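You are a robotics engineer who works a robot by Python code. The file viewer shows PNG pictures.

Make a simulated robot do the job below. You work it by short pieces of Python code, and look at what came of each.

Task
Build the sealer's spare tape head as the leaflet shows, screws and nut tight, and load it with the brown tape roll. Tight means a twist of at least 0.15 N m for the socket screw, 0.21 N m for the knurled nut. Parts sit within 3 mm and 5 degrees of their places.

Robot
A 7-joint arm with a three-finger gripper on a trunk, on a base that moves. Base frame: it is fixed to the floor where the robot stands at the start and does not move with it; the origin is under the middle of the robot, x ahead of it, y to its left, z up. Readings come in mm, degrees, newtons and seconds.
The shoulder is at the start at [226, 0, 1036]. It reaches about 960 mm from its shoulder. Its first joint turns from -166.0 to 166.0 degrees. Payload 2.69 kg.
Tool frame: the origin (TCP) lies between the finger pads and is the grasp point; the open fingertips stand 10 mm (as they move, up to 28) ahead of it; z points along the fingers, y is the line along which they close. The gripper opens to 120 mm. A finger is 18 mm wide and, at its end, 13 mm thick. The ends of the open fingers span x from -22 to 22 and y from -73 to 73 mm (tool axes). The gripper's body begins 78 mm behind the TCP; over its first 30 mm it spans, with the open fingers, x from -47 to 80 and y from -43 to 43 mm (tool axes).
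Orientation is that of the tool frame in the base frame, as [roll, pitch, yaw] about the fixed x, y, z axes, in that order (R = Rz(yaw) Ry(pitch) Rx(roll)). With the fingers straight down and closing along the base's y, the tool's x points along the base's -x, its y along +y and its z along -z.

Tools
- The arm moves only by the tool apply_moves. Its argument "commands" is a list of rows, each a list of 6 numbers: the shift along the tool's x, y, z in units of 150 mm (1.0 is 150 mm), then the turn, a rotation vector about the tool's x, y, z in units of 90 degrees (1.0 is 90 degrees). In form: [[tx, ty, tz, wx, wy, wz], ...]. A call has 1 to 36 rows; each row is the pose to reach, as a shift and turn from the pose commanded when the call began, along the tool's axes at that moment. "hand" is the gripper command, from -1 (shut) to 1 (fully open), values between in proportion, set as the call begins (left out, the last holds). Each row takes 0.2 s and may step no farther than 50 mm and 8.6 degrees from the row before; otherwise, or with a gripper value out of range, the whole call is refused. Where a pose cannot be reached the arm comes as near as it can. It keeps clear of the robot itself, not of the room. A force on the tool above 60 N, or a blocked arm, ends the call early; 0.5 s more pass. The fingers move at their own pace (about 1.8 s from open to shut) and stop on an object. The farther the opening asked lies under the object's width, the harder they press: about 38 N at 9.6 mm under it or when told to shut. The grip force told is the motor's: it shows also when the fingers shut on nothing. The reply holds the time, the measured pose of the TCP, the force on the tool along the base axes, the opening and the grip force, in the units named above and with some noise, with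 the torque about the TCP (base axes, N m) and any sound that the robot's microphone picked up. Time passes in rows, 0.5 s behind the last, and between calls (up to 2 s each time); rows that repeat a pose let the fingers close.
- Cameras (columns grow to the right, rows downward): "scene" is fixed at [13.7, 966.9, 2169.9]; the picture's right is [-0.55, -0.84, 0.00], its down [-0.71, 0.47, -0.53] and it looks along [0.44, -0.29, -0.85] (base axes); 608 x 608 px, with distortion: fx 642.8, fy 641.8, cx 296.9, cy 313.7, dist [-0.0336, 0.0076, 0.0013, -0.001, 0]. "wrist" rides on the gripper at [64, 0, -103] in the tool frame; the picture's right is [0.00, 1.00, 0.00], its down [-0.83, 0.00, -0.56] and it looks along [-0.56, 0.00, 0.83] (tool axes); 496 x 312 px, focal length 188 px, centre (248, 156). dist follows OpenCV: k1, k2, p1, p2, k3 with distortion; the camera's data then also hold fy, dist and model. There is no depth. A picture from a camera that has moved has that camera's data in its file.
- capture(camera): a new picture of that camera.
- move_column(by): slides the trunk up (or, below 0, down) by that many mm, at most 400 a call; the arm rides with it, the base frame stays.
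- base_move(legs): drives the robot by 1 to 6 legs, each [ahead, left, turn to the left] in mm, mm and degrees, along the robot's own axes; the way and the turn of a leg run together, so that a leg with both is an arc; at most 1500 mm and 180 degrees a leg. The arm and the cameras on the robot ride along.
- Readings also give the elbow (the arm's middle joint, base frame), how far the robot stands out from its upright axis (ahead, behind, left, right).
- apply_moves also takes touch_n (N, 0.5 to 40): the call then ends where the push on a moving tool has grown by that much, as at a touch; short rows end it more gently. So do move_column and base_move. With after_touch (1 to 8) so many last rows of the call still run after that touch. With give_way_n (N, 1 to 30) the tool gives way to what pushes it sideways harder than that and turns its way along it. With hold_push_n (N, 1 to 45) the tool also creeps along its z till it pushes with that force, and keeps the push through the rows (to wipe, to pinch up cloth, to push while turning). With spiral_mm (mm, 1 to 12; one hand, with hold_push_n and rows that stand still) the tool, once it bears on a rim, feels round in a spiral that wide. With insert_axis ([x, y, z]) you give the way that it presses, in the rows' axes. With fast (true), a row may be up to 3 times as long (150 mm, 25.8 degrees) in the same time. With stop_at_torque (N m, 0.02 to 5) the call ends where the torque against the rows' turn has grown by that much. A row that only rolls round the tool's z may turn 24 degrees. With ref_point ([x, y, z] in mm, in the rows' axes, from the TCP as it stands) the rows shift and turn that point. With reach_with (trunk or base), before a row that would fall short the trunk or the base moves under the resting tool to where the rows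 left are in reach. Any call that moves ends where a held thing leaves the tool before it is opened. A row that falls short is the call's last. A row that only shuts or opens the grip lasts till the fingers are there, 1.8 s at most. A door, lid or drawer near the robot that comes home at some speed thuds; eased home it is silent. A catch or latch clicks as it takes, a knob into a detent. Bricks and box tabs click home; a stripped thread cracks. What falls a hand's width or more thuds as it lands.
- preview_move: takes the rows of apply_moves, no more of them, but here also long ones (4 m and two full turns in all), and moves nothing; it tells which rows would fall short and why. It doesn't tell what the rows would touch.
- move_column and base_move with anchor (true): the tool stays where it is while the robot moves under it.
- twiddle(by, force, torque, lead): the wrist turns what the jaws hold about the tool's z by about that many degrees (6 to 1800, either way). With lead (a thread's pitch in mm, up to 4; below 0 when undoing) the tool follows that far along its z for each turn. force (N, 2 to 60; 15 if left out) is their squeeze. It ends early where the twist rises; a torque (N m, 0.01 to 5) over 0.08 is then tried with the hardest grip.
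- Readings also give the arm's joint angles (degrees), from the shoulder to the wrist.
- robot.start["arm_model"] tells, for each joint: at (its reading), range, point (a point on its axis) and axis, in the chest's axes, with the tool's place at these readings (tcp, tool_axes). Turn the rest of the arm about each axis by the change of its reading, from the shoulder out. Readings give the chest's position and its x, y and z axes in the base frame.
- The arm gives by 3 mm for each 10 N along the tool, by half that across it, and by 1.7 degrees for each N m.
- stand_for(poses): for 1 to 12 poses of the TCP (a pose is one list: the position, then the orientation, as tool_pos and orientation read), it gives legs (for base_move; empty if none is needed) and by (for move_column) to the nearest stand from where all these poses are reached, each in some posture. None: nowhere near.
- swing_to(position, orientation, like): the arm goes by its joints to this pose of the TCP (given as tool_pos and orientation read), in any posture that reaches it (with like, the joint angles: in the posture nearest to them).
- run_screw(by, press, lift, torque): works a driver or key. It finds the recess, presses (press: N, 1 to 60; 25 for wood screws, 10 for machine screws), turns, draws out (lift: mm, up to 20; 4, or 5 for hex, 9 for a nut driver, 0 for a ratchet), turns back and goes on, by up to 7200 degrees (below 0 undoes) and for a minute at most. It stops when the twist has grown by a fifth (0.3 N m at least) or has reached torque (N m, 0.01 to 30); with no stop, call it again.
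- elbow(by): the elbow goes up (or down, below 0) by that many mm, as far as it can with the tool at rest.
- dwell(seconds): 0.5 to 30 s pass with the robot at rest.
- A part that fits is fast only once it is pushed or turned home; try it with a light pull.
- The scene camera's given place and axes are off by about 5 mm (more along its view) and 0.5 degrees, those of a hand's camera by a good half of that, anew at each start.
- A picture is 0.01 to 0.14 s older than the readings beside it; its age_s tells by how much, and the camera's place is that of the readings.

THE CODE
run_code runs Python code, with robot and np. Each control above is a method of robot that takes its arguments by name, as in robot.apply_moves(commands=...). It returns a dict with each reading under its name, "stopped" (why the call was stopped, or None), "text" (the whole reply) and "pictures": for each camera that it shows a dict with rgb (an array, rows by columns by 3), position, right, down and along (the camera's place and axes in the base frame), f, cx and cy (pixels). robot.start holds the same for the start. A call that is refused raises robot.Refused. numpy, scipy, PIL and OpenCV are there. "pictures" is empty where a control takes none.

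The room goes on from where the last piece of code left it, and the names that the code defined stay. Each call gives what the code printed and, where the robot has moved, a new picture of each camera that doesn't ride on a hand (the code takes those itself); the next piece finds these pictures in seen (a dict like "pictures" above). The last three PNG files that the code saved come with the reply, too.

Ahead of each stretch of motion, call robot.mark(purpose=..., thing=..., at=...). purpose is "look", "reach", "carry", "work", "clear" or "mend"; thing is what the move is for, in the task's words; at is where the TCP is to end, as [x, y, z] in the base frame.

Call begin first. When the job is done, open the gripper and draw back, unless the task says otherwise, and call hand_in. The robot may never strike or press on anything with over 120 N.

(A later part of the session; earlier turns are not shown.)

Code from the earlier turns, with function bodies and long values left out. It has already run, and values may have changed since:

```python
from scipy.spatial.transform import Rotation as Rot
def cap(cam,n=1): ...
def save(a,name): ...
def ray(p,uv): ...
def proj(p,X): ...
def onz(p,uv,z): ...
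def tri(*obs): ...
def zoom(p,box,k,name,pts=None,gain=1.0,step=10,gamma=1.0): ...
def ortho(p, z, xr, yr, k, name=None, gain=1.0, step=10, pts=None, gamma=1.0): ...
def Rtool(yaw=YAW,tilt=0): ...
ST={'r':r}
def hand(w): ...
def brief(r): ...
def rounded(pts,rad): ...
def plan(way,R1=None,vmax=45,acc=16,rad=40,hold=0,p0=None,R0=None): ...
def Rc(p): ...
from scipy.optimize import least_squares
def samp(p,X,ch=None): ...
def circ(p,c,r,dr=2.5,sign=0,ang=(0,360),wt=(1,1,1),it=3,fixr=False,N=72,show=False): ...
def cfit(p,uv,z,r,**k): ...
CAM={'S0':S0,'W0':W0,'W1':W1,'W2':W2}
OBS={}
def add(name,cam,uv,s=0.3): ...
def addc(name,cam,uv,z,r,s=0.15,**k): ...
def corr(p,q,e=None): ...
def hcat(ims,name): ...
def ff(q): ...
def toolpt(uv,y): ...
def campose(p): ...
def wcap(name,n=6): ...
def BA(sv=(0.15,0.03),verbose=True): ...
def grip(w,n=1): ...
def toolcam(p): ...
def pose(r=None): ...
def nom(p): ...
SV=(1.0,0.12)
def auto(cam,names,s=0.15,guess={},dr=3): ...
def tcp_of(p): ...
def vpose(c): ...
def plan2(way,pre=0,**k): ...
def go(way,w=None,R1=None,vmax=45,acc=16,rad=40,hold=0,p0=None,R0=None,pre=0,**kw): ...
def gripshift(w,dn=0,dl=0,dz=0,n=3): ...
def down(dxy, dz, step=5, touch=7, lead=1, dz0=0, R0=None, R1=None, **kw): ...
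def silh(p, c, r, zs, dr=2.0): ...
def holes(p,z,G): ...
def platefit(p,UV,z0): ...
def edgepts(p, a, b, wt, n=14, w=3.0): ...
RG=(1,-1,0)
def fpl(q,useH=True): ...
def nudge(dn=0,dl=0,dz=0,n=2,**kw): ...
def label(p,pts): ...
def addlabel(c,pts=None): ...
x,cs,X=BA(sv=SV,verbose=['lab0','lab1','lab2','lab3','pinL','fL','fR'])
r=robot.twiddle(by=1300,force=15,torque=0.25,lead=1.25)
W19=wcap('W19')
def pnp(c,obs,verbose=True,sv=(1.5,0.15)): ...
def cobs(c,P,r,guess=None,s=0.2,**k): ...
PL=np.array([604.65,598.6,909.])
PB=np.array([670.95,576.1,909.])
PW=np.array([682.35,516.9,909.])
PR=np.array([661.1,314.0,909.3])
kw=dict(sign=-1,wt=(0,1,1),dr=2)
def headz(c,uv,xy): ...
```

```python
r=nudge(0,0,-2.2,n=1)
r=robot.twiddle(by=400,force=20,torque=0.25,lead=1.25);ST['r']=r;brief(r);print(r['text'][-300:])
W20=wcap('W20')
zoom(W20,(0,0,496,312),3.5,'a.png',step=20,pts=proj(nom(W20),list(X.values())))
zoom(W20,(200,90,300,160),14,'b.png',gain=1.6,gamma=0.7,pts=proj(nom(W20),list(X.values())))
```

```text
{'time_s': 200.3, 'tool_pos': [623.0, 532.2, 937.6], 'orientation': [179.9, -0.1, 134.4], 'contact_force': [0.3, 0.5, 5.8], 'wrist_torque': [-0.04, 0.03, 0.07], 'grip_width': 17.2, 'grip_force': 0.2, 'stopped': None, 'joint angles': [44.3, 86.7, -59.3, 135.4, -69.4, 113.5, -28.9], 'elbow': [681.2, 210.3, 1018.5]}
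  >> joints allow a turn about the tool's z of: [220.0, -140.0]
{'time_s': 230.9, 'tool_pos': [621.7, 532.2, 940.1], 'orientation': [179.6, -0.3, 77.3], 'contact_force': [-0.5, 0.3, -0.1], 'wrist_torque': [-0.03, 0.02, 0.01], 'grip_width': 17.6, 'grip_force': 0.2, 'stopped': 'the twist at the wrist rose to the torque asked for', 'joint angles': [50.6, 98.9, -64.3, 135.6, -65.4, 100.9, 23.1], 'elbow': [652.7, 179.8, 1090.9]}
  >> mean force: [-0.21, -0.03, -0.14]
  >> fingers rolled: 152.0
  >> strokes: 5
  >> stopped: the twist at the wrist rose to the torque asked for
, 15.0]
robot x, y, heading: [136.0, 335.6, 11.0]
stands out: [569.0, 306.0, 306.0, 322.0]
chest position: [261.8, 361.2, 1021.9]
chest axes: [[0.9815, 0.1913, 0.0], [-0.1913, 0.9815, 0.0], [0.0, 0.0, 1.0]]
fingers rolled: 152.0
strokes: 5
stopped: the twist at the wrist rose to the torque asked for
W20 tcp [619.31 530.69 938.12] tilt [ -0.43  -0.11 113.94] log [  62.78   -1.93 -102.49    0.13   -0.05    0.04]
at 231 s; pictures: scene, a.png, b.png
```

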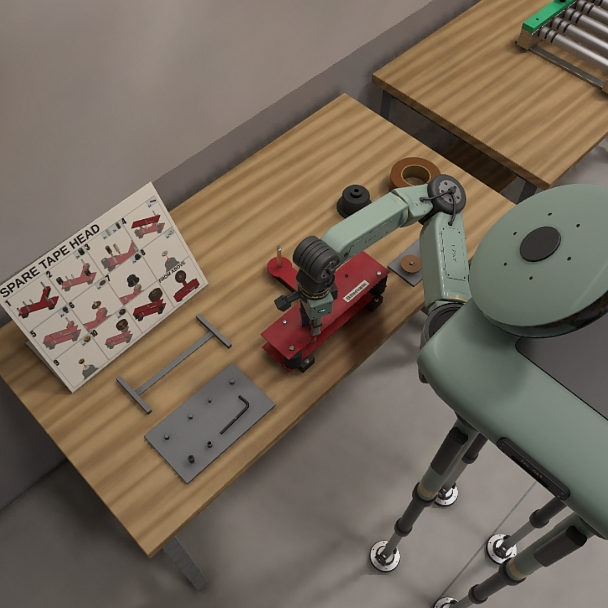

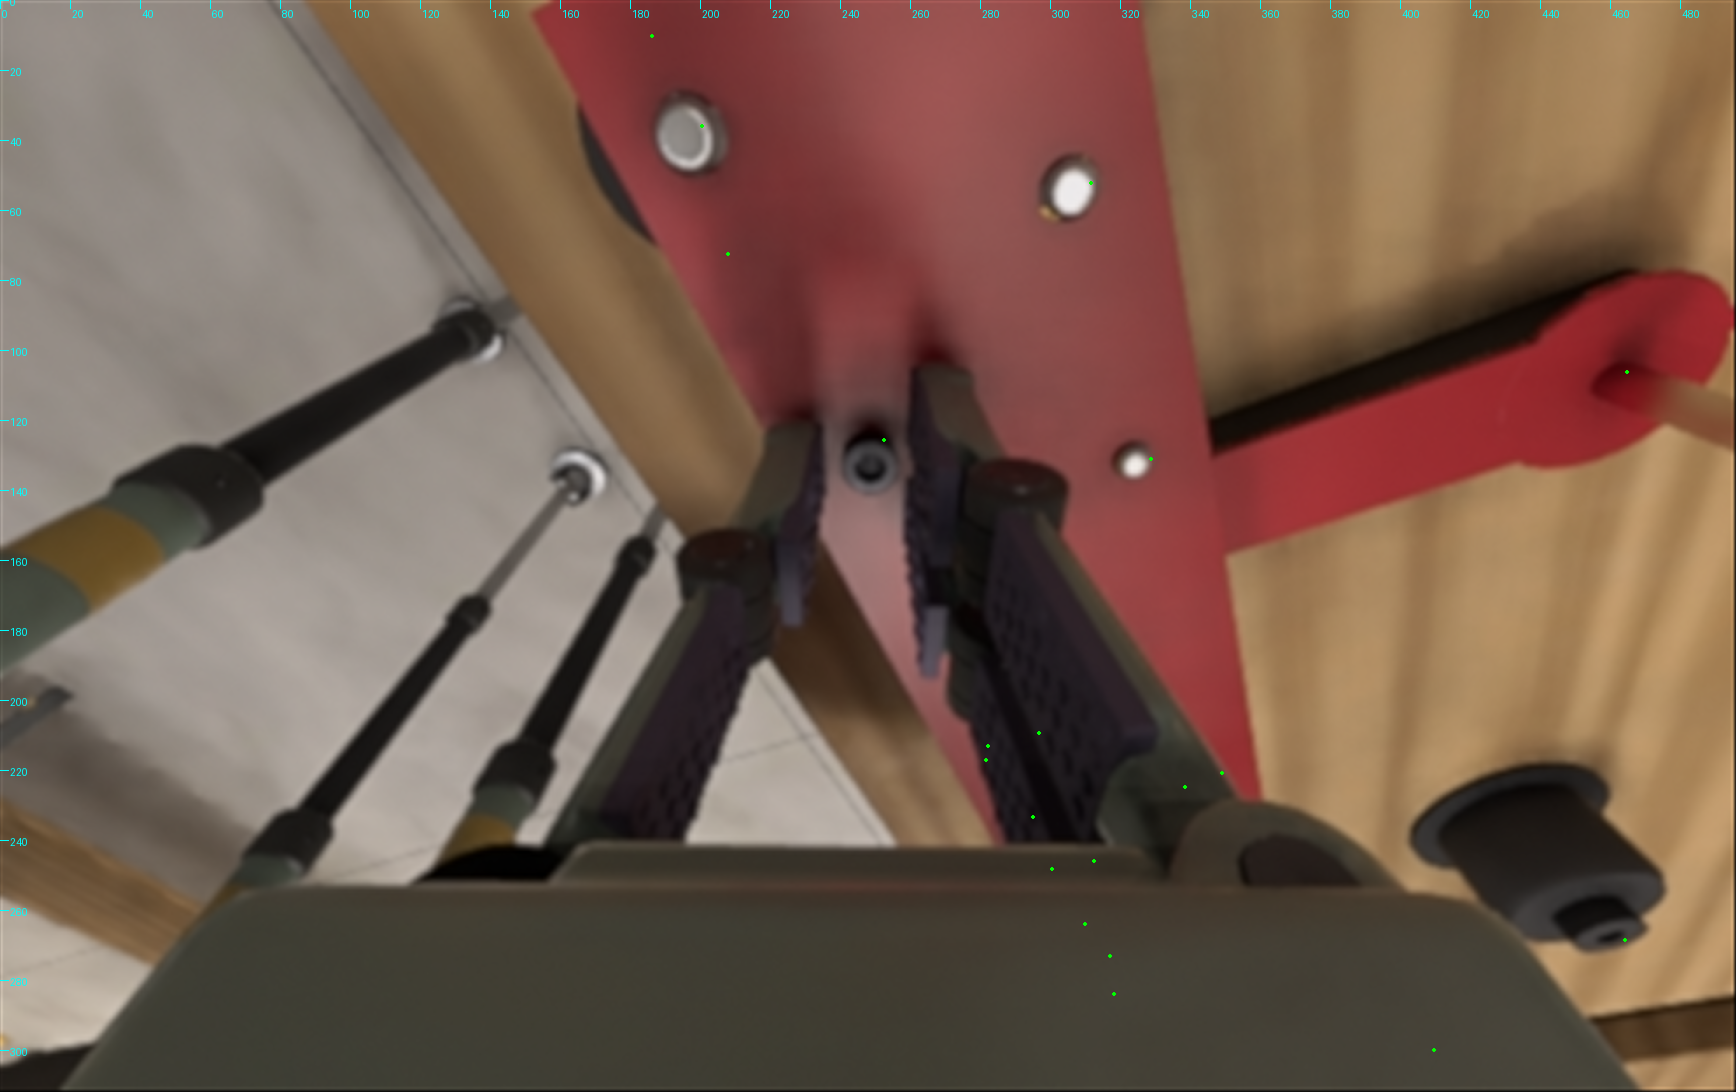

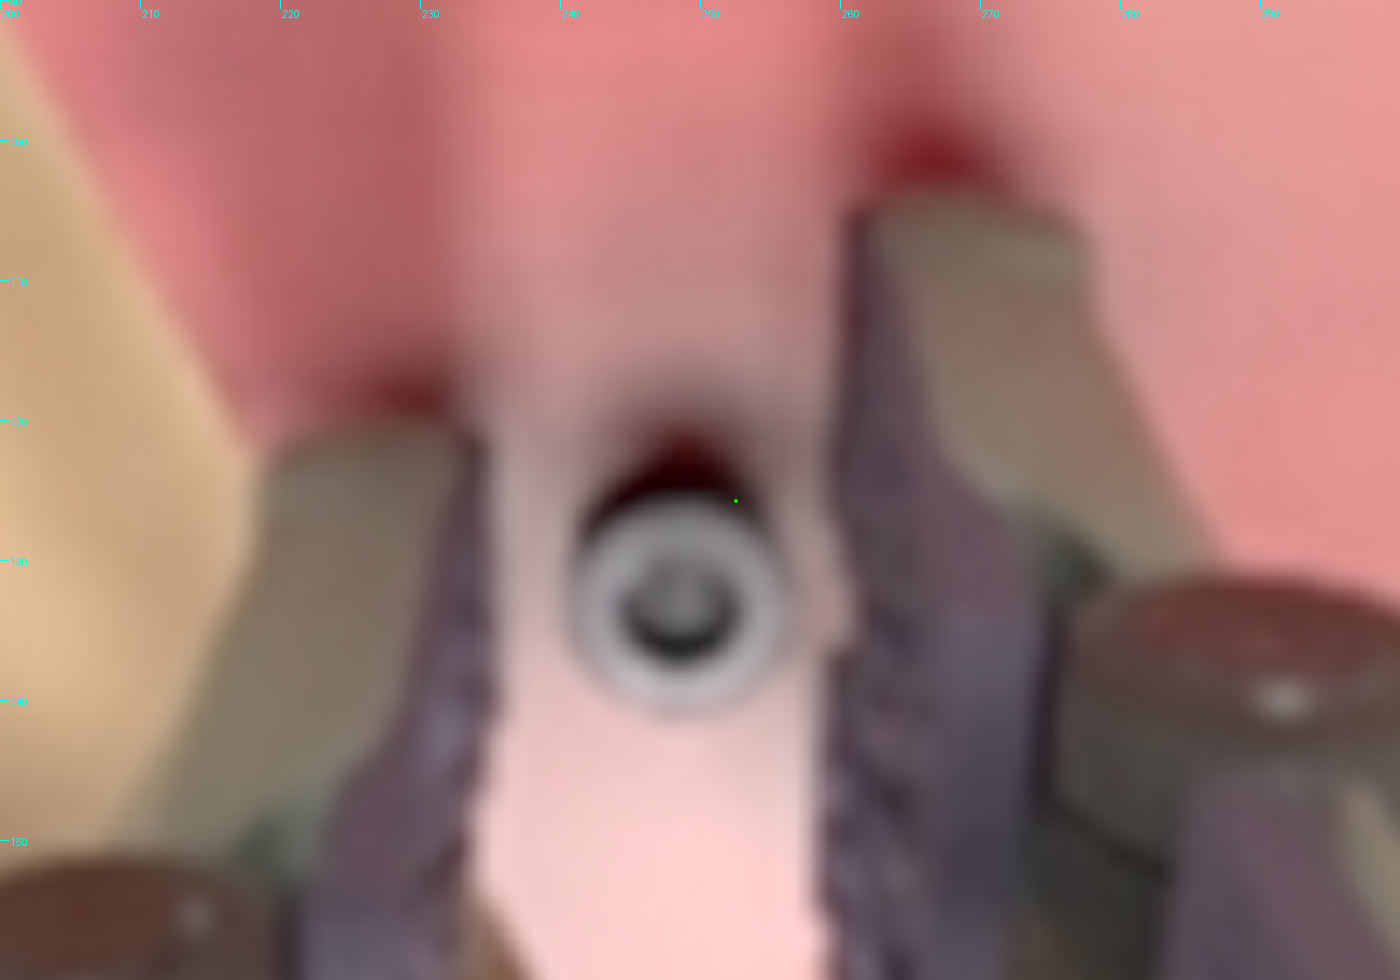

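```python
r=grip(0)
rows=[[0,0,0,0,0,2.0*i/90] for i in range(1,21)]
r=robot.apply_moves(commands=rows,stop_at_torque=0.26);ST['r']=r;brief(r)
```

```text
{'time_s': 231.9, 'tool_pos': [621.7, 532.2, 940.0], 'orientation': [179.7, -0.3, 77.4], 'contact_force': [0.4, -0.5, 0.5], 'wrist_torque': [0.0, -0.06, 0.04], 'grip_width': 11.0, 'grip_force': 37.7, 'stopped': None, 'joint angles': [50.6, 98.9, -64.3, 135.6, -65.5, 100.8, 23.0], 'elbow': [652.7, 179.8, 1090.9]}
  >> mean force: [-0.02, -0.04, 0.39]
  >> joints allow a turn about the tool's z of: [160.0, -200.0]
{'time_s': 238.2, 'tool_pos': [622.3, 532.6, 939.9], 'orientation': [179.8, -0.5, 37.8], 'contact_force': [3.6, 2.9, 0.3], 'wrist_torque': [-0.04, -0.01, 0.25], 'grip_width': 9.4, 'grip_force': 37.8, 'stopped': None, 'joint angles': [54.8, 108.2, -67.4, 135.6, -61.8, 91.6, 58.1], 'elbow': [627.1, 172.5, 1149.1]}
  >> joints allow a turn about the tool's z of: [120.0, -240.0]
at 238 s; pictures: scene
```

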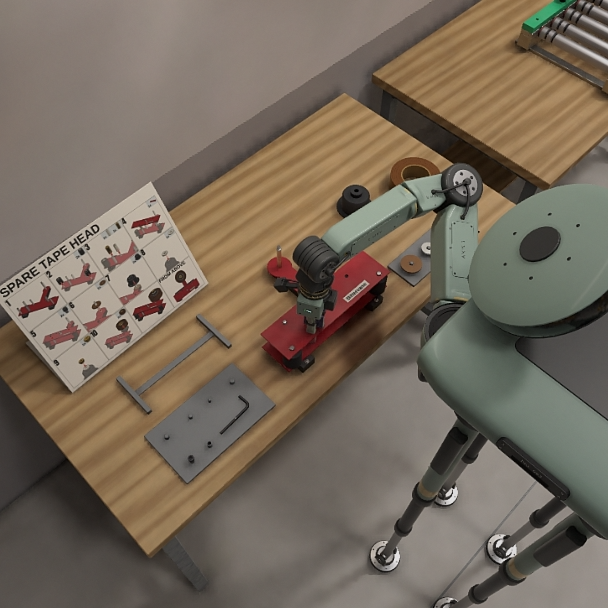

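```python
robot.mark(purpose='clear',thing='socket screw',at=[622,532,945])
r=grip(26)
robot.mark(purpose='reach',thing='second socket screw',at=[529,906,868])
p0,R0=pose()
a=np.array([528.8,905.7,0])
way=[[p0[0],p0[1],980],a+[0,0,955],a+[0,0,886]]
print(len(plan(way,rad=45)),robot.preview_move(commands=plan(way,rad=45))['text'])
r=go(way,rad=45,hold=1)
W21=wcap('W21')
zoom(W21,(0,0,496,312),3.5,'a.png',step=20,pts=proj(nom(W21),list(X.values())))
zoom(W21,(150,80,290,170),10,'b.png',gain=1.6,gamma=0.7,pts=proj(nom(W21),list(X.values())))
```

```text
{'time_s': 238.9, 'tool_pos': [621.0, 531.6, 940.0], 'orientation': [179.9, -0.5, 37.2], 'contact_force': [0.0, -0.4, 0.1], 'wrist_torque': [0.01, -0.02, -0.02], 'grip_width': 25.7, 'grip_force': 0.1, 'stopped': None, 'joint angles': [55.0, 108.3, -67.4, 135.7, -61.7, 91.5, 58.6], 'elbow': [627.7, 167.7, 1144.3]}
  >> mean force: [0.82, 1.0, 0.21]
  >> joints allow a turn about the tool's z of: [120.0, -240.0]
22 every row is in reach
{'time_s': 243.8, 'tool_pos': [530.2, 907.0, 885.7], 'orientation': [-180.0, -0.1, -168.9], 'contact_force': [0.1, -0.6, -0.7], 'wrist_torque': [-0.01, -0.01, 0.02], 'grip_width': 25.7, 'grip_force': 0.0, 'stopped': None, 'joint angles': [-16.0, 97.1, -82.8, 89.1, -82.8, 97.3, -74.1], 'elbow': [660.0, 571.6, 1070.3]}
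  >> joints allow a turn about the tool's z of: [250.0, -90.0]
W21 tcp [529.59 906.84 883.1 ] tilt [ 0.06  0.09 -0.02] log [  65.35   -0.26 -101.89    0.06   -0.01   -0.12]
at 244 s; pictures: scene, a.png, b.png
```

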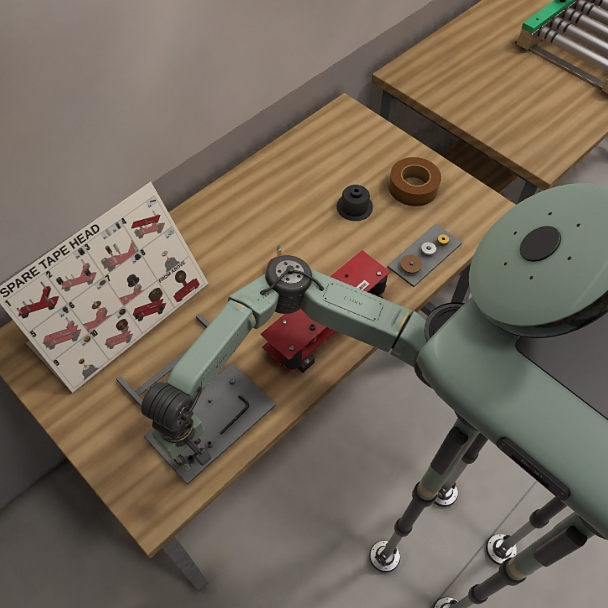

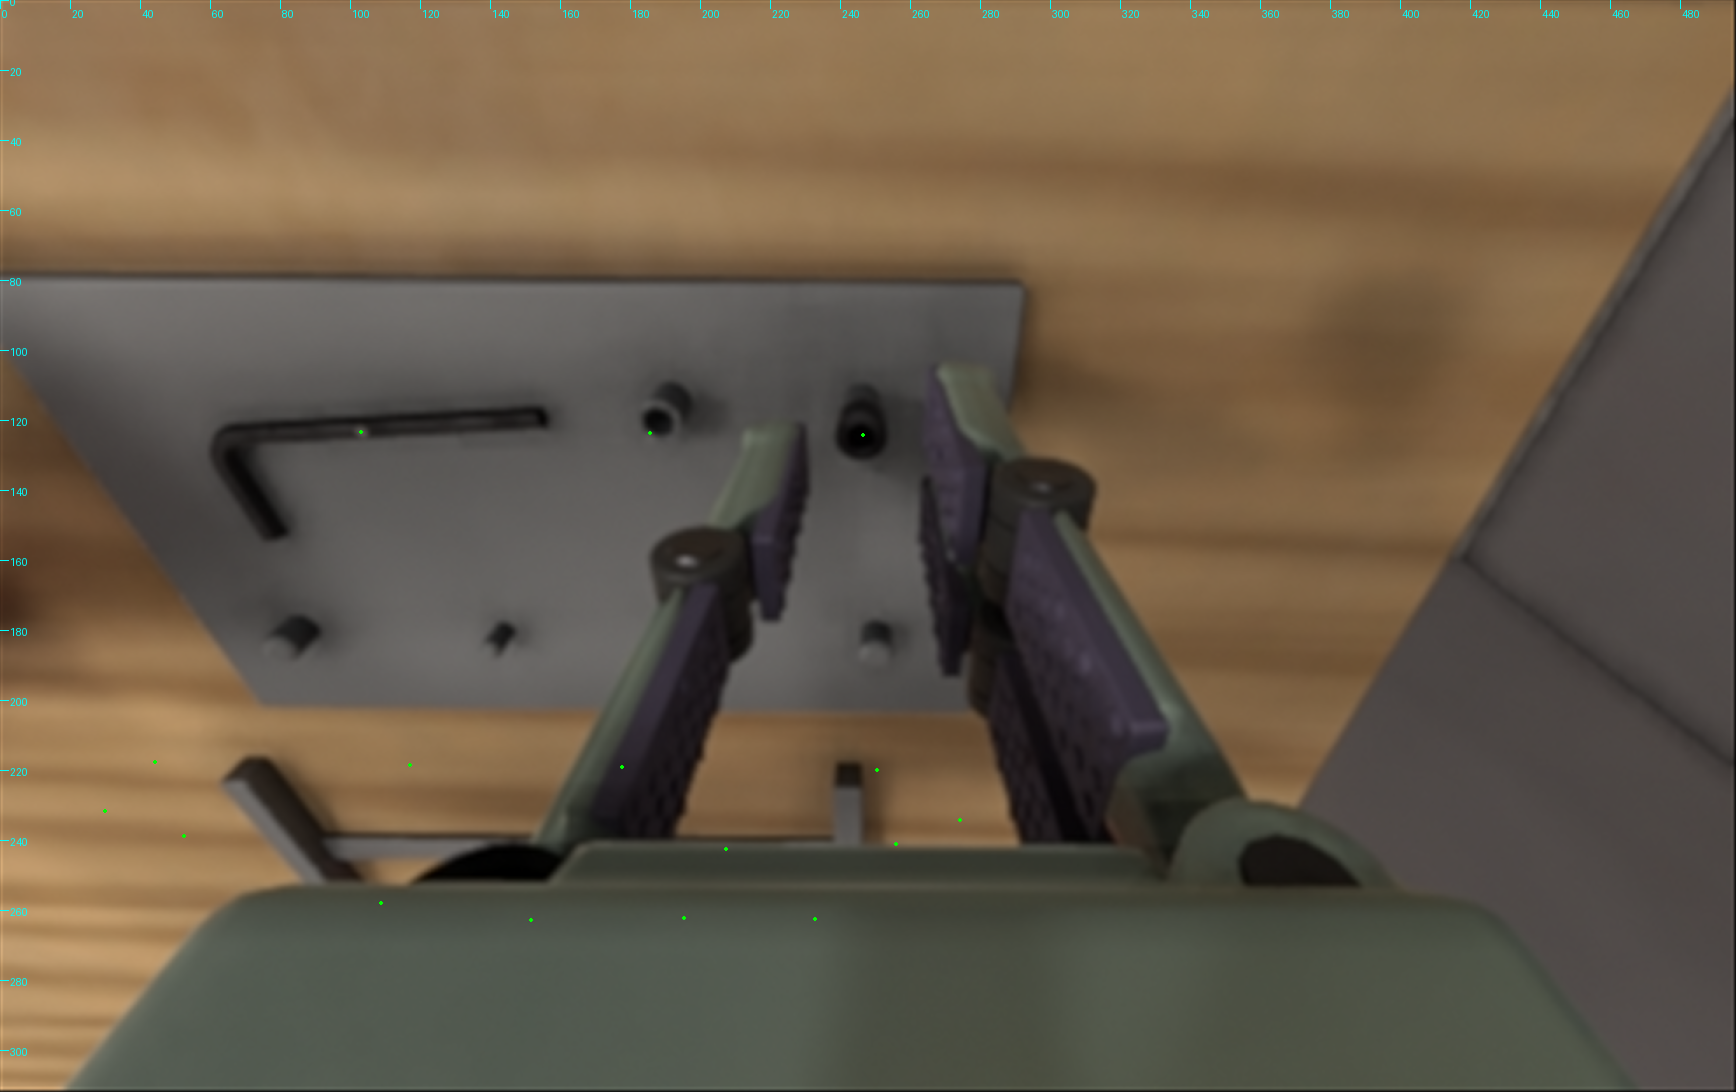

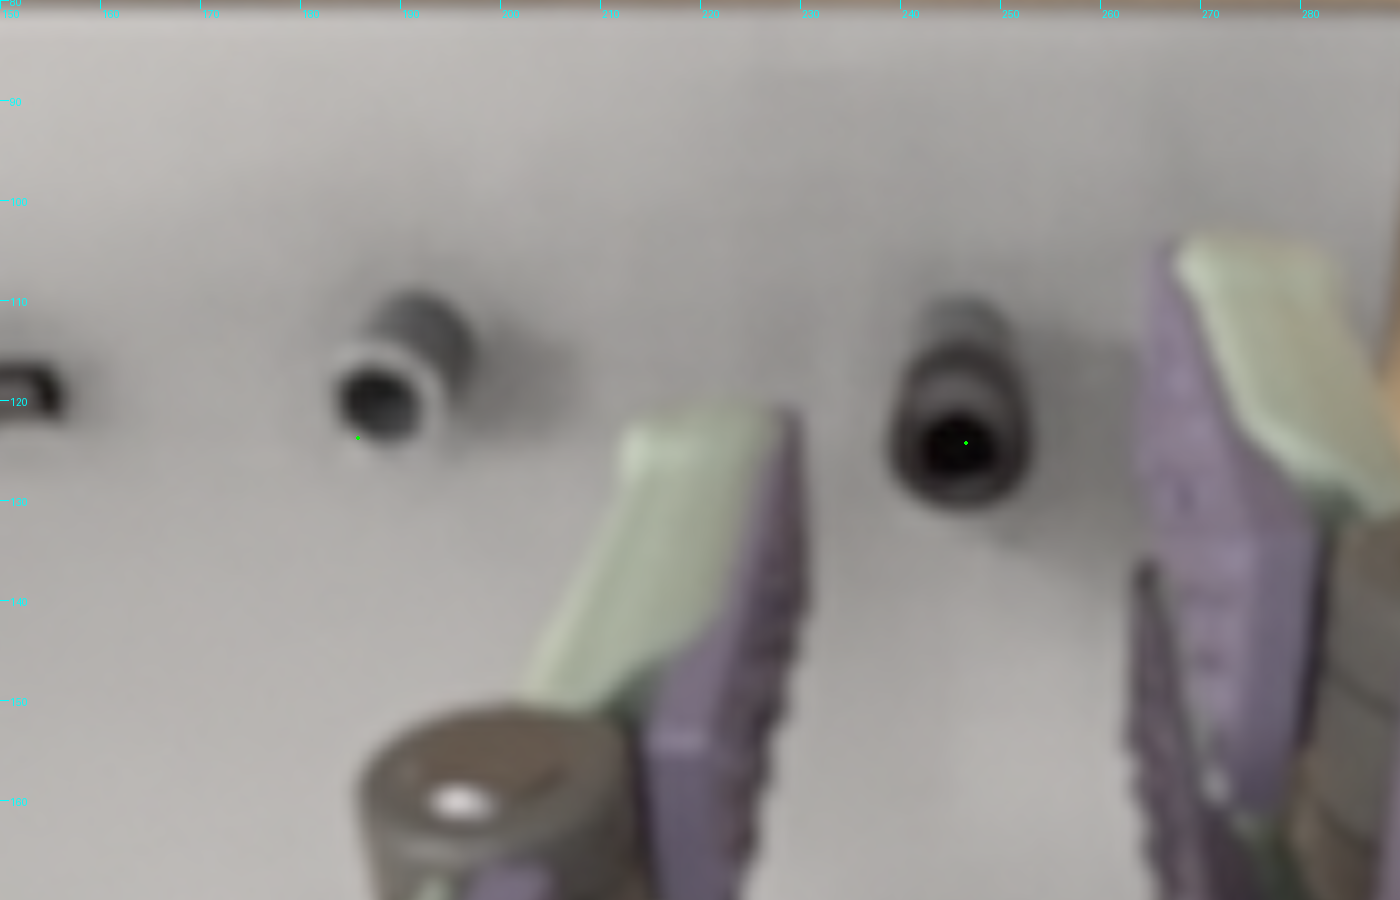

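```python
p0,R0=pnp('W21',{'s1':(X['s1'],(246,124.2),.3),'key':(X['keydot'],(103.2,123.5),.4)},sv=(1.0,0.1))
a=X['s1']+[-0.3,0.2,0]
r=go([[a[0],a[1],875],[a[0],a[1],867.2]],p0=p0,R0=Rtool(),acc=6,rad=4,hold=1)
G=wcap('G');del CAM['G']
o=circ(toolcam(G),[0,0,-23],6.4,ang=(-100,100),sign=1,dr=2);print(o['c'],o['r'],o['rms'],o['uv'])
zoom(G,(190,80,330,170),10,'b.png',gain=1.6,gamma=0.7)
```

```text
W21 pose [529.29 907.2  883.66] [ 0.06  0.09 -0.01] corr [-0.27  0.37  0.55 -0.   -0.   -0.  ] res {'s1': [0.1, 0.0], 'key': [-0.1, -0.0]}
{'time_s': 244.7, 'tool_pos': [530.3, 904.8, 869.5], 'orientation': [-179.9, -0.2, -169.0], 'contact_force': [-1.2, -0.5, 0.7], 'wrist_torque': [-0.01, -0.02, 0.0], 'grip_width': 25.7, 'grip_force': 0.1, 'stopped': None, 'joint angles': [-15.6, 95.9, -83.4, 90.2, -83.9, 96.7, -73.5], 'elbow': [662.6, 571.0, 1061.1]}
  >> joints allow a turn about the tool's z of: [250.0, -90.0]
G tcp [528.7  905.33 867.05] tilt [0.03 0.31 0.06] log [  65.96    0.35 -102.17   -0.07    0.11   -0.14]
[  0.81   0.28 -23.  ] 6.1696085531137985 0.05798489124111471 [248.35 134.79]
at 245 s; pictures: scene, b.png
```

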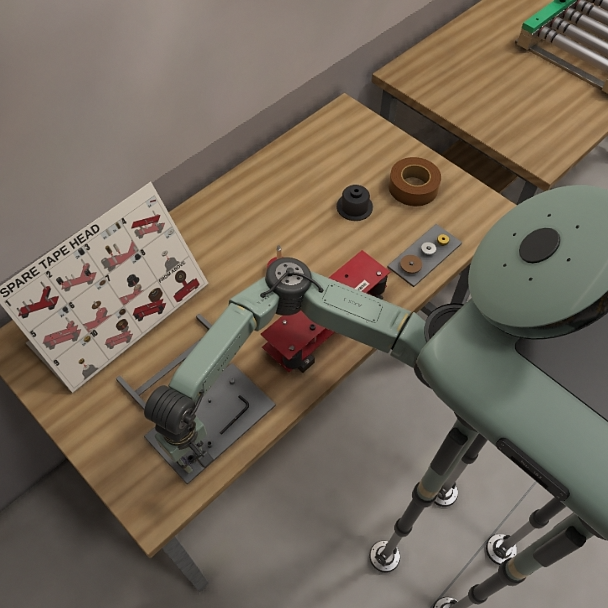

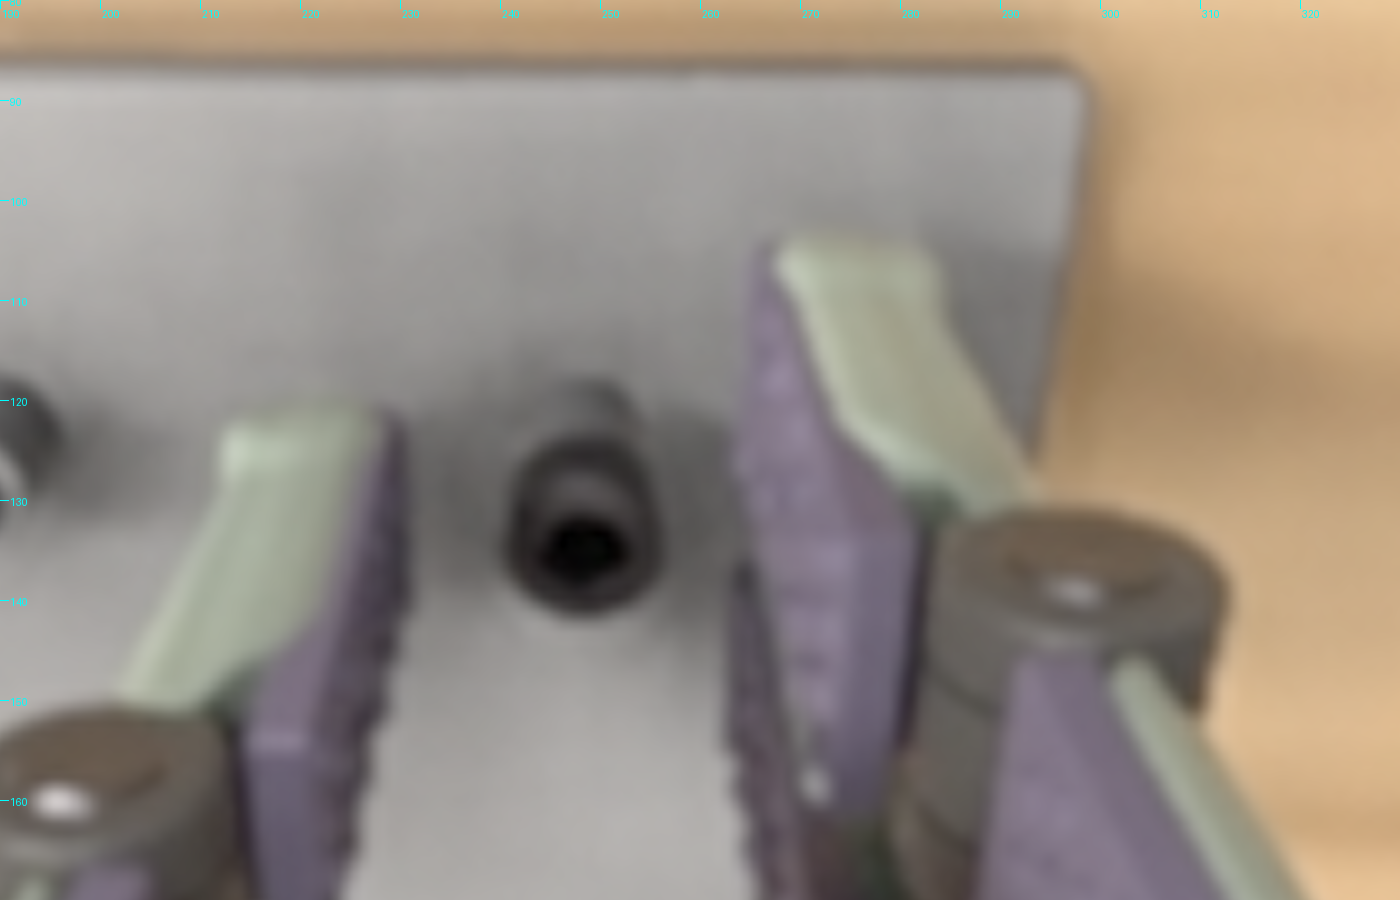

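```python
r=grip(3)
assert 9<r['grip_width']<14
robot.mark(purpose='carry',thing='second socket screw',at=[699,383,943])
p0,R0=pose()
t=np.array([696.3,383.5,964])
r=go([[p0[0],p0[1],985],t+[0,0,24],t],rad=50,hold=2,R0=Rtool())
W22=wcap('W22')
zoom(W22,(0,0,496,312),3.5,'a.png',step=20,pts=proj(nom(W22),list(X.values())))
zoom(W22,(200,90,300,160),14,'b.png',gain=1.6,gamma=0.7,pts=proj(nom(W22),list(X.values())))
```

```text
{'time_s': 246.1, 'tool_pos': [530.3, 904.8, 869.4], 'orientation': [-179.9, -0.2, -169.0], 'contact_force': [0.1, 0.1, -0.4], 'wrist_torque': [0.04, 0.0, -0.02], 'grip_width': 11.1, 'grip_force': 27.2, 'stopped': None, 'joint angles': [-15.6, 95.9, -83.4, 90.2, -83.9, 96.7, -73.5], 'elbow': [662.6, 571.0, 1061.1]}
  >> mean force: [-0.1, 0.25, 0.04]
  >> joints allow a turn about the tool's z of: [250.0, -90.0]
{'time_s': 250.0, 'tool_pos': [694.7, 382.6, 965.2], 'orientation': [-179.9, -0.1, -168.9], 'contact_force': [0.3, 0.0, 0.7], 'wrist_torque': [-0.02, -0.01, 0.02], 'grip_width': 11.1, 'grip_force': 26.4, 'stopped': None, 'joint angles': [78.4, 104.8, -65.4, 127.6, -63.1, 99.6, -125.4], 'elbow': [524.9, 75.8, 1129.3]}
  >> mean force: [0.27, -0.08, -0.18]
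  >> joints allow a turn about the tool's z of: [40.0, -50.0]
W22 tcp [694.63 382.56 964.93] tilt [0.15 0.15 0.08] log [  64.69   -0.16 -104.29    0.05    0.05   -0.02]
at 250 s; pictures: scene, a.png, b.png
```

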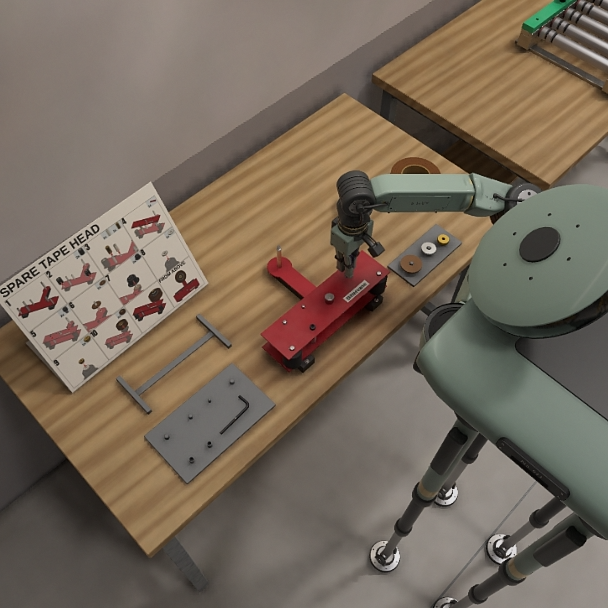

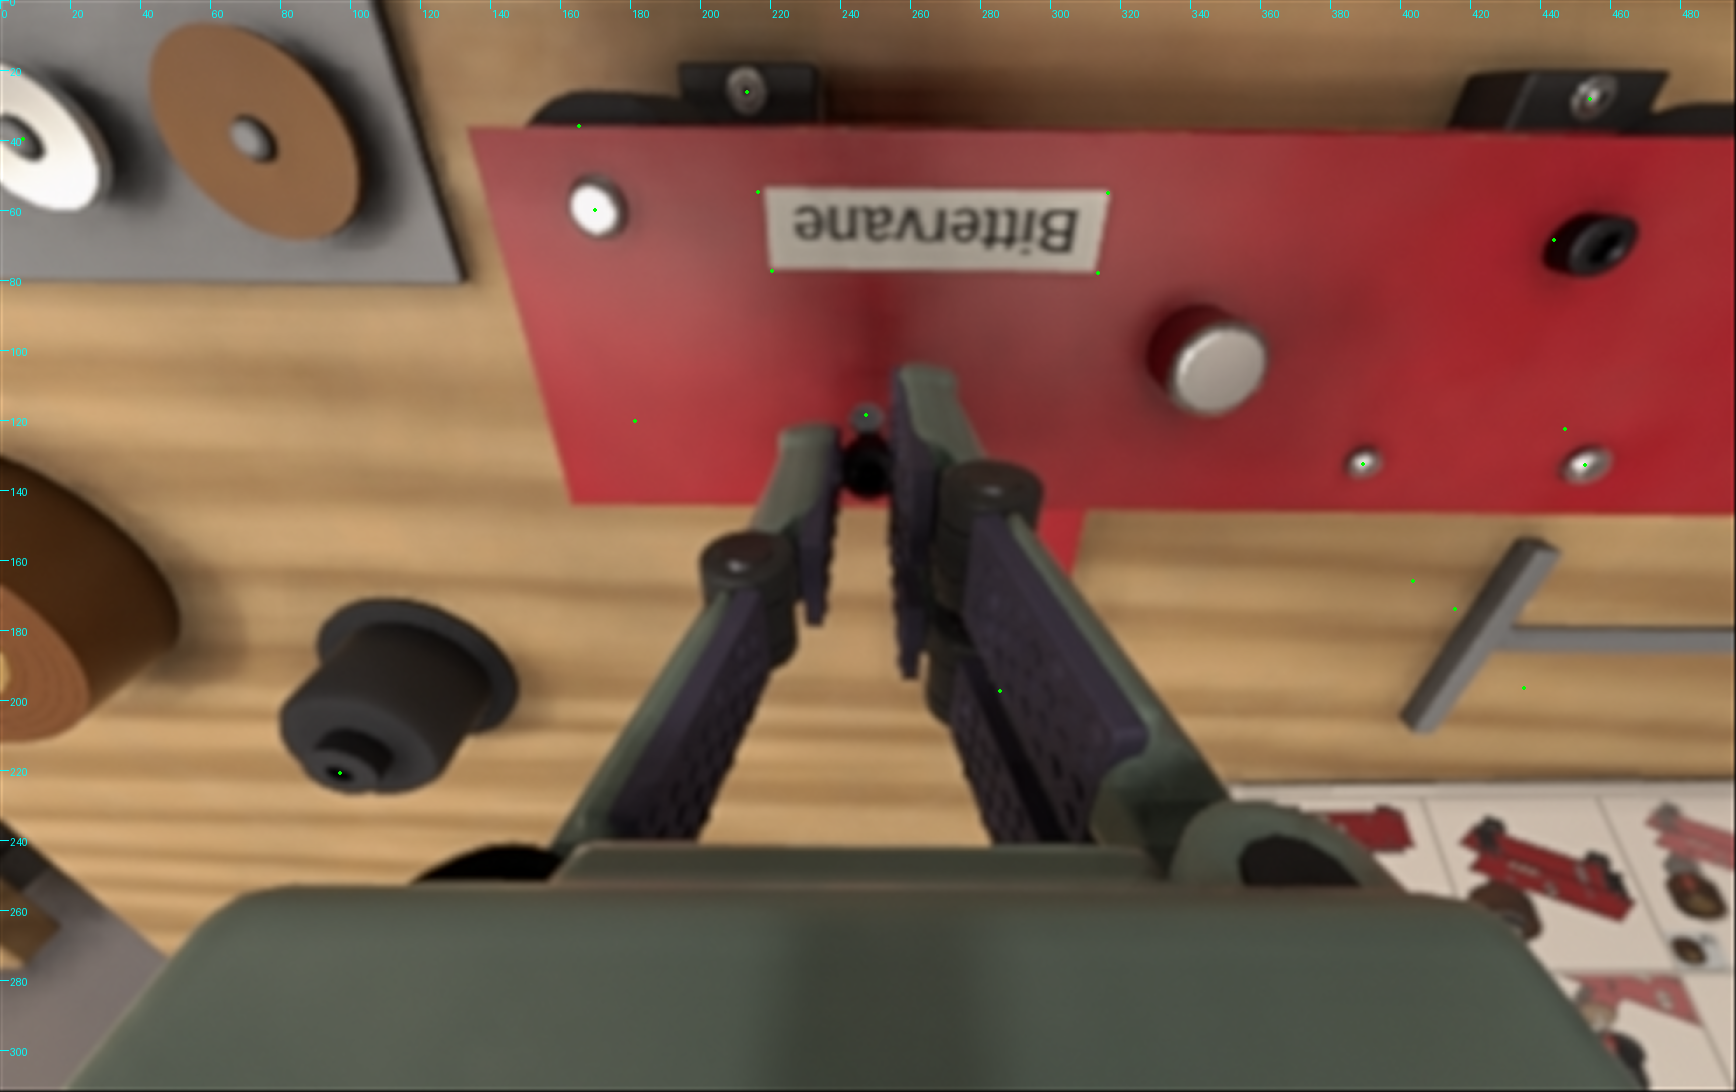

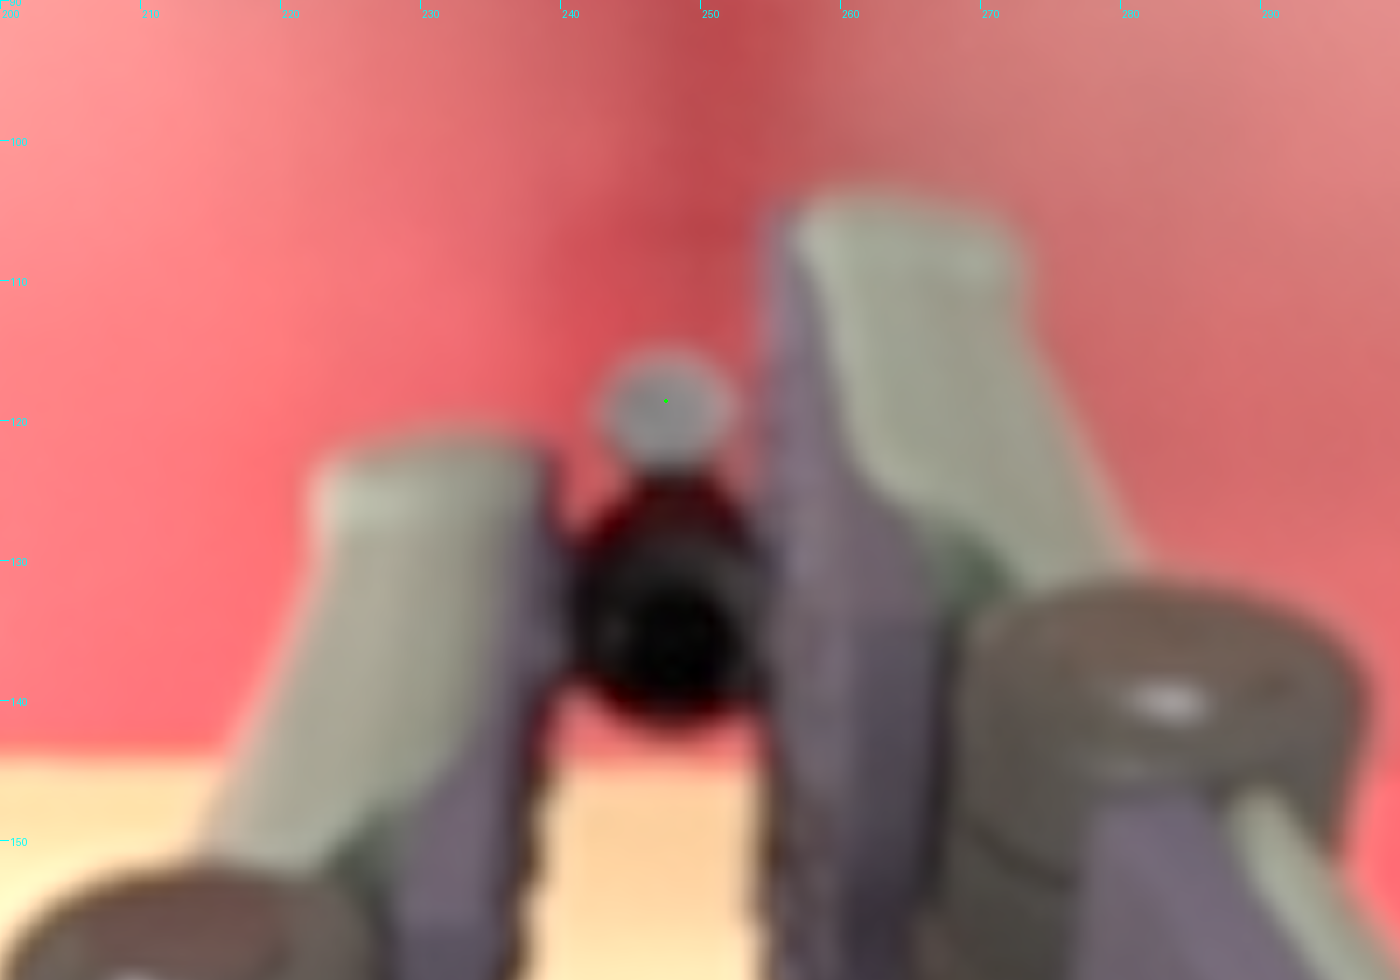

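```python
auto('W22',['fL','fR'],s=0.2);auto('W22',['hub'],s=0.25)
addlabel('W22',[(218.3,53.3),(317.3,54.5),(313.8,77.8),(220.3,76.8)])
add('pinW','W22',(389.8,132.6),.4);add('pinBr','W22',(453.5,133),.5)
OBS['pinR']['W22']=(cobs('W22',PR,4.4,(169.8,59.8),**kw)[1],0.3)
x,cs,X=BA(sv=SV,verbose=['stR','pinR','lab0','lab1','lab2','lab3'])
t,R=vpose('W22');print(t,Rot.from_matrix(Rtool().T@R).as_rotvec(degrees=True))
ZP=np.mean([X['lab%d'%i][2] for i in range(4)])-0.2;print(ZP)
o=circ(cs['W22'],np.r_[X['stR'][:2],ZP],4.4,dr=2,sign=1,wt=RG,ang=(45,340));print('hole',o['c'],o['r'],o['rms']);hole=o['c']
for zz in(-22,-23,-24):
    o=circ(toolcam(W22),[0,0,zz],6.4,ang=(-50,40),sign=1,dr=2,fixr=True);print(zz,o['c'],o['rms'])
print(R.T@(hole-t),R.T@(X['stR']-t))
```

```text
fL W22 [455.12  27.39] [-0.87  0.2   0.  ] r 5.33 rms 0.16 n 41
fR W22 [213.15  25.94] [-0.24 -0.42  0.  ] r 5.47 rms 0.09 n 72
hub W22 [ 96.89 220.94] [ 0.12 -0.46  0.  ] r 5.08 rms 0.10 n 72
    [169.46  59.93] r 4.66 rms 0.07
cost 49.431150890981066 scene [-2.68 -2.05  7.91  0.04 -0.16  0.04] wrist [ 0.01 -0.88 -1.8  -0.15 -0.12 -0.33]
stR [698.57 382.53 902.81] {'S0': [-0.1, -0.1], 'W1': [-0.1, -0.0], 'W0': [0.1, -0.1], 'W4': [-0.1, -0.1], 'W8': [0.1, 0.0], 'W10': [0.0, 0.0]}
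pinR [660.85 314.17 910.71] {'S0': [-0.1, 0.0], 'W1': [0.1, 0.1], 'W22': [-0.0, -0.0]}
lab0 [649.39 350.02 908.02] {'W16': [0.2, 0.2], 'W17': [-0.2, -0.2], 'W22': [-0.0, -0.0]}
lab1 [634.77 423.97 907.71] {'W16': [-0.0, -0.0], 'W17': [0.1, 0.2], 'W22': [-0.0, -0.2]}
lab2 [651.17 427.32 907.66] {'W16': [0.0, 0.0], 'W17': [-0.1, -0.4], 'W22': [0.1, 0.3]}
lab3 [665.72 353.3  908.11] {'W16': [-0.2, -0.3], 'W17': [0.1, 0.1], 'W22': [0.0, 0.1]}
[694.95 382.9  964.52] [0.19 0.15 0.14]
907.6743713752128
hole [697.87 382.49 907.67] 4.116678537286253 0.0805165085024975
-22 [  0.63   0.2  -22.  ] 0.09547275448693801
-23 [  1.21   0.2  -23.  ] 0.09604660331293476
-24 [  1.79   0.18 -24.  ] 0.07630983337912367
[-2.94 -0.77 56.84] [-3.64 -0.84 61.7 ]
at 250 s; pictures: none, as the robot has not moved
```

```python
r=down((2.94,-0.44),27.5,step=2.5,R0=Rtool(),dz0=6,touch=4)
W23=wcap('W23')
auto('W23',['fR'],s=0.2);auto('W23',['hub'],s=0.25);addlabel('W23')
x,cs,X=BA(sv=SV,verbose=['lab0','lab2'])
t,R=vpose('W23');print(t,Rot.from_matrix(Rtool().T@R).as_rotvec(degrees=True),R.T@(np.r_[X['stR'][:2],906.6]-t))
o=circ(toolcam(W23),[0,0,-22.2],6.4,ang=(-50,40),sign=1,dr=2,fixr=True);print(o['c'],o['rms'])
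zoom(W23,(200,90,300,160),14,'b.png',gain=1.6,gamma=0.7,pts=proj(cs['W23'],[np.r_[X['stR'][:2],906.6]+4.4*np.array([np.cos(a),np.sin(a),0]) for a in np.linspace(0,6.28,30)]))
```

```text
{'time_s': 252.6, 'tool_pos': [698.2, 383.2, 942.0], 'orientation': [-180.0, -0.1, -169.0], 'contact_force': [0.5, 0.9, 1.2], 'wrist_torque': [0.02, 0.0, -0.02], 'grip_width': 11.1, 'grip_force': 26.9, 'stopped': "stopped in row 10: the force on the tool changed by as much as was asked; the commanded pose now lies on the row's line, as far along as the tool got", 'joint angles': [78.3, 103.0, -68.3, 129.0, -66.0, 98.1, -125.1], 'elbow': [524.3, 75.5, 1114.5]}
  >> joints allow a turn about the tool's z of: [60.0, -50.0]
  >> stopped in row 10: the force on the tool changed by as much as was asked; the commanded pose now lies on the row's line, as far along as the tool got
W23 tcp [698.01 381.46 942.57] tilt [0.14 0.12 0.19] log [  65.19   -1.63 -105.09    0.14    0.02   -0.01]
fR W23 [209.45  21.78] [ 0.35 -1.28  0.  ] r 5.45 rms 0.08 n 72
hub W23 [ 86.52 232.95] [ 1.3  -1.66  0.  ] r 4.99 rms 0.24 n 72
cost 52.14540539300863 scene [-2.66 -2.04  7.58  0.04 -0.16  0.03] wrist [ 0.01 -0.88 -1.8  -0.16 -0.12 -0.33]
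lab0 [649.41 349.81 907.92] {'W16': [0.2, 0.2], 'W17': [-0.2, -0.2], 'W22': [-0.1, -0.0], 'W23': [0.1, 0.1]}
lab2 [651.17 427.21 907.63] {'W16': [0.0, -0.0], 'W17': [-0.1, -0.4], 'W22': [0.1, 0.3], 'W23': [-0.0, 0.0]}
[697.76 382.5  942.37] [0.11 0.15 0.18] [-0.94 -0.18 35.76]
[  0.8    0.06 -22.2 ] 0.056952314029155904
at 253 s; pictures: scene, b.png
```

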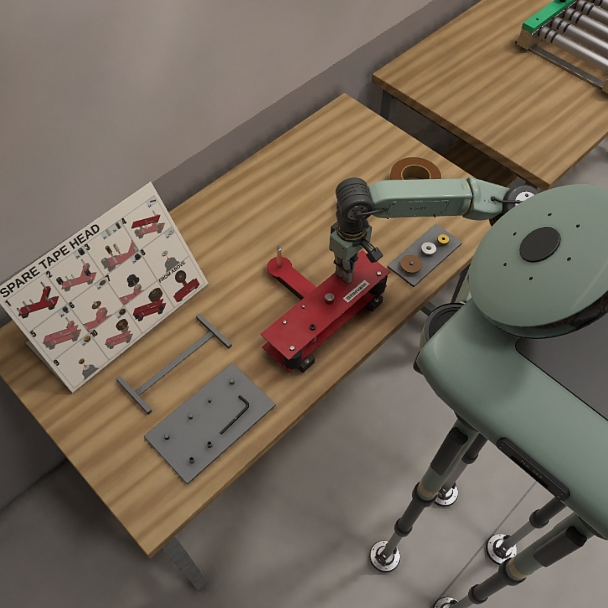

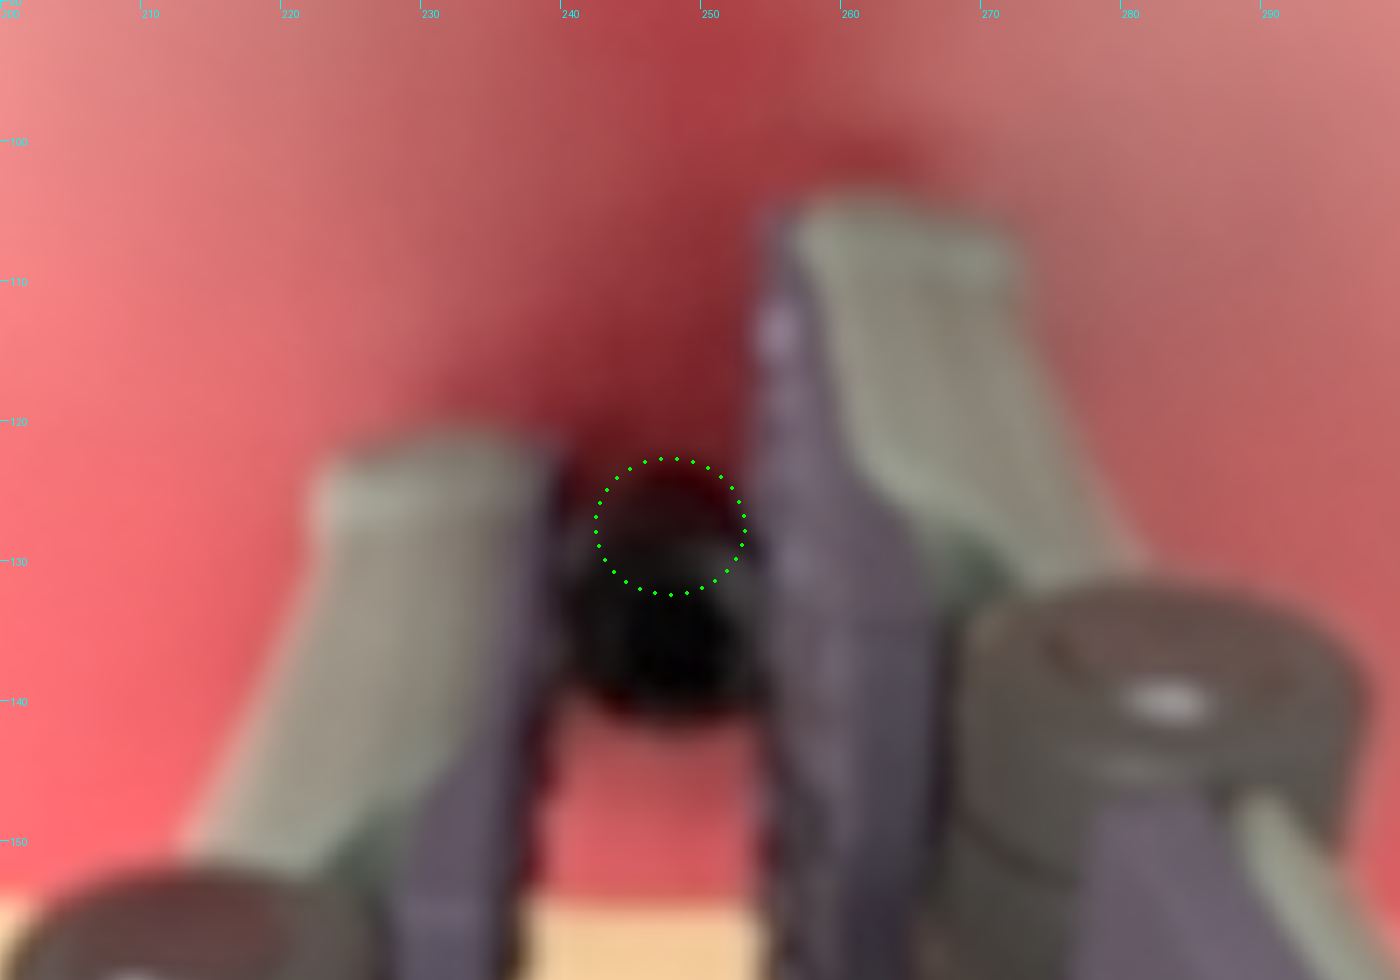

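```python
robot.mark(purpose='work',thing='second socket screw',at=[698,382,937])
r=robot.twiddle(by=1800,force=15,torque=0.24,lead=1.25);ST['r']=r;brief(r)
W24=wcap('W24')
zoom(W24,(0,0,496,312),3.5,'a.png',step=20,pts=proj(nom(W24),list(X.values())))
zoom(W24,(200,90,300,160),14,'b.png',gain=1.6,gamma=0.7)
```

```text
{'time_s': 315.8, 'tool_pos': [696.7, 383.3, 938.1], 'orientation': [-179.8, -0.1, 149.8], 'contact_force': [-0.8, -1.0, 0.6], 'wrist_torque': [0.01, 0.01, -0.01], 'grip_width': 17.9, 'grip_force': 0.1, 'stopped': None, 'joint angles': [77.0, 99.5, -67.4, 129.3, -67.8, 101.1, -82.4], 'elbow': [531.3, 73.0, 1091.1]}
  >> mean force: [-0.09, 0.03, -0.11]
  >> fingers rolled: 580.0
  >> strokes: 10
W24 tcp [697.07 382.93 937.54] tilt [ 0.04  0.27 41.51] log [  63.95   -0.34 -104.09   -0.07    0.13    0.11]
at 316 s; pictures: scene, a.png, b.png
```

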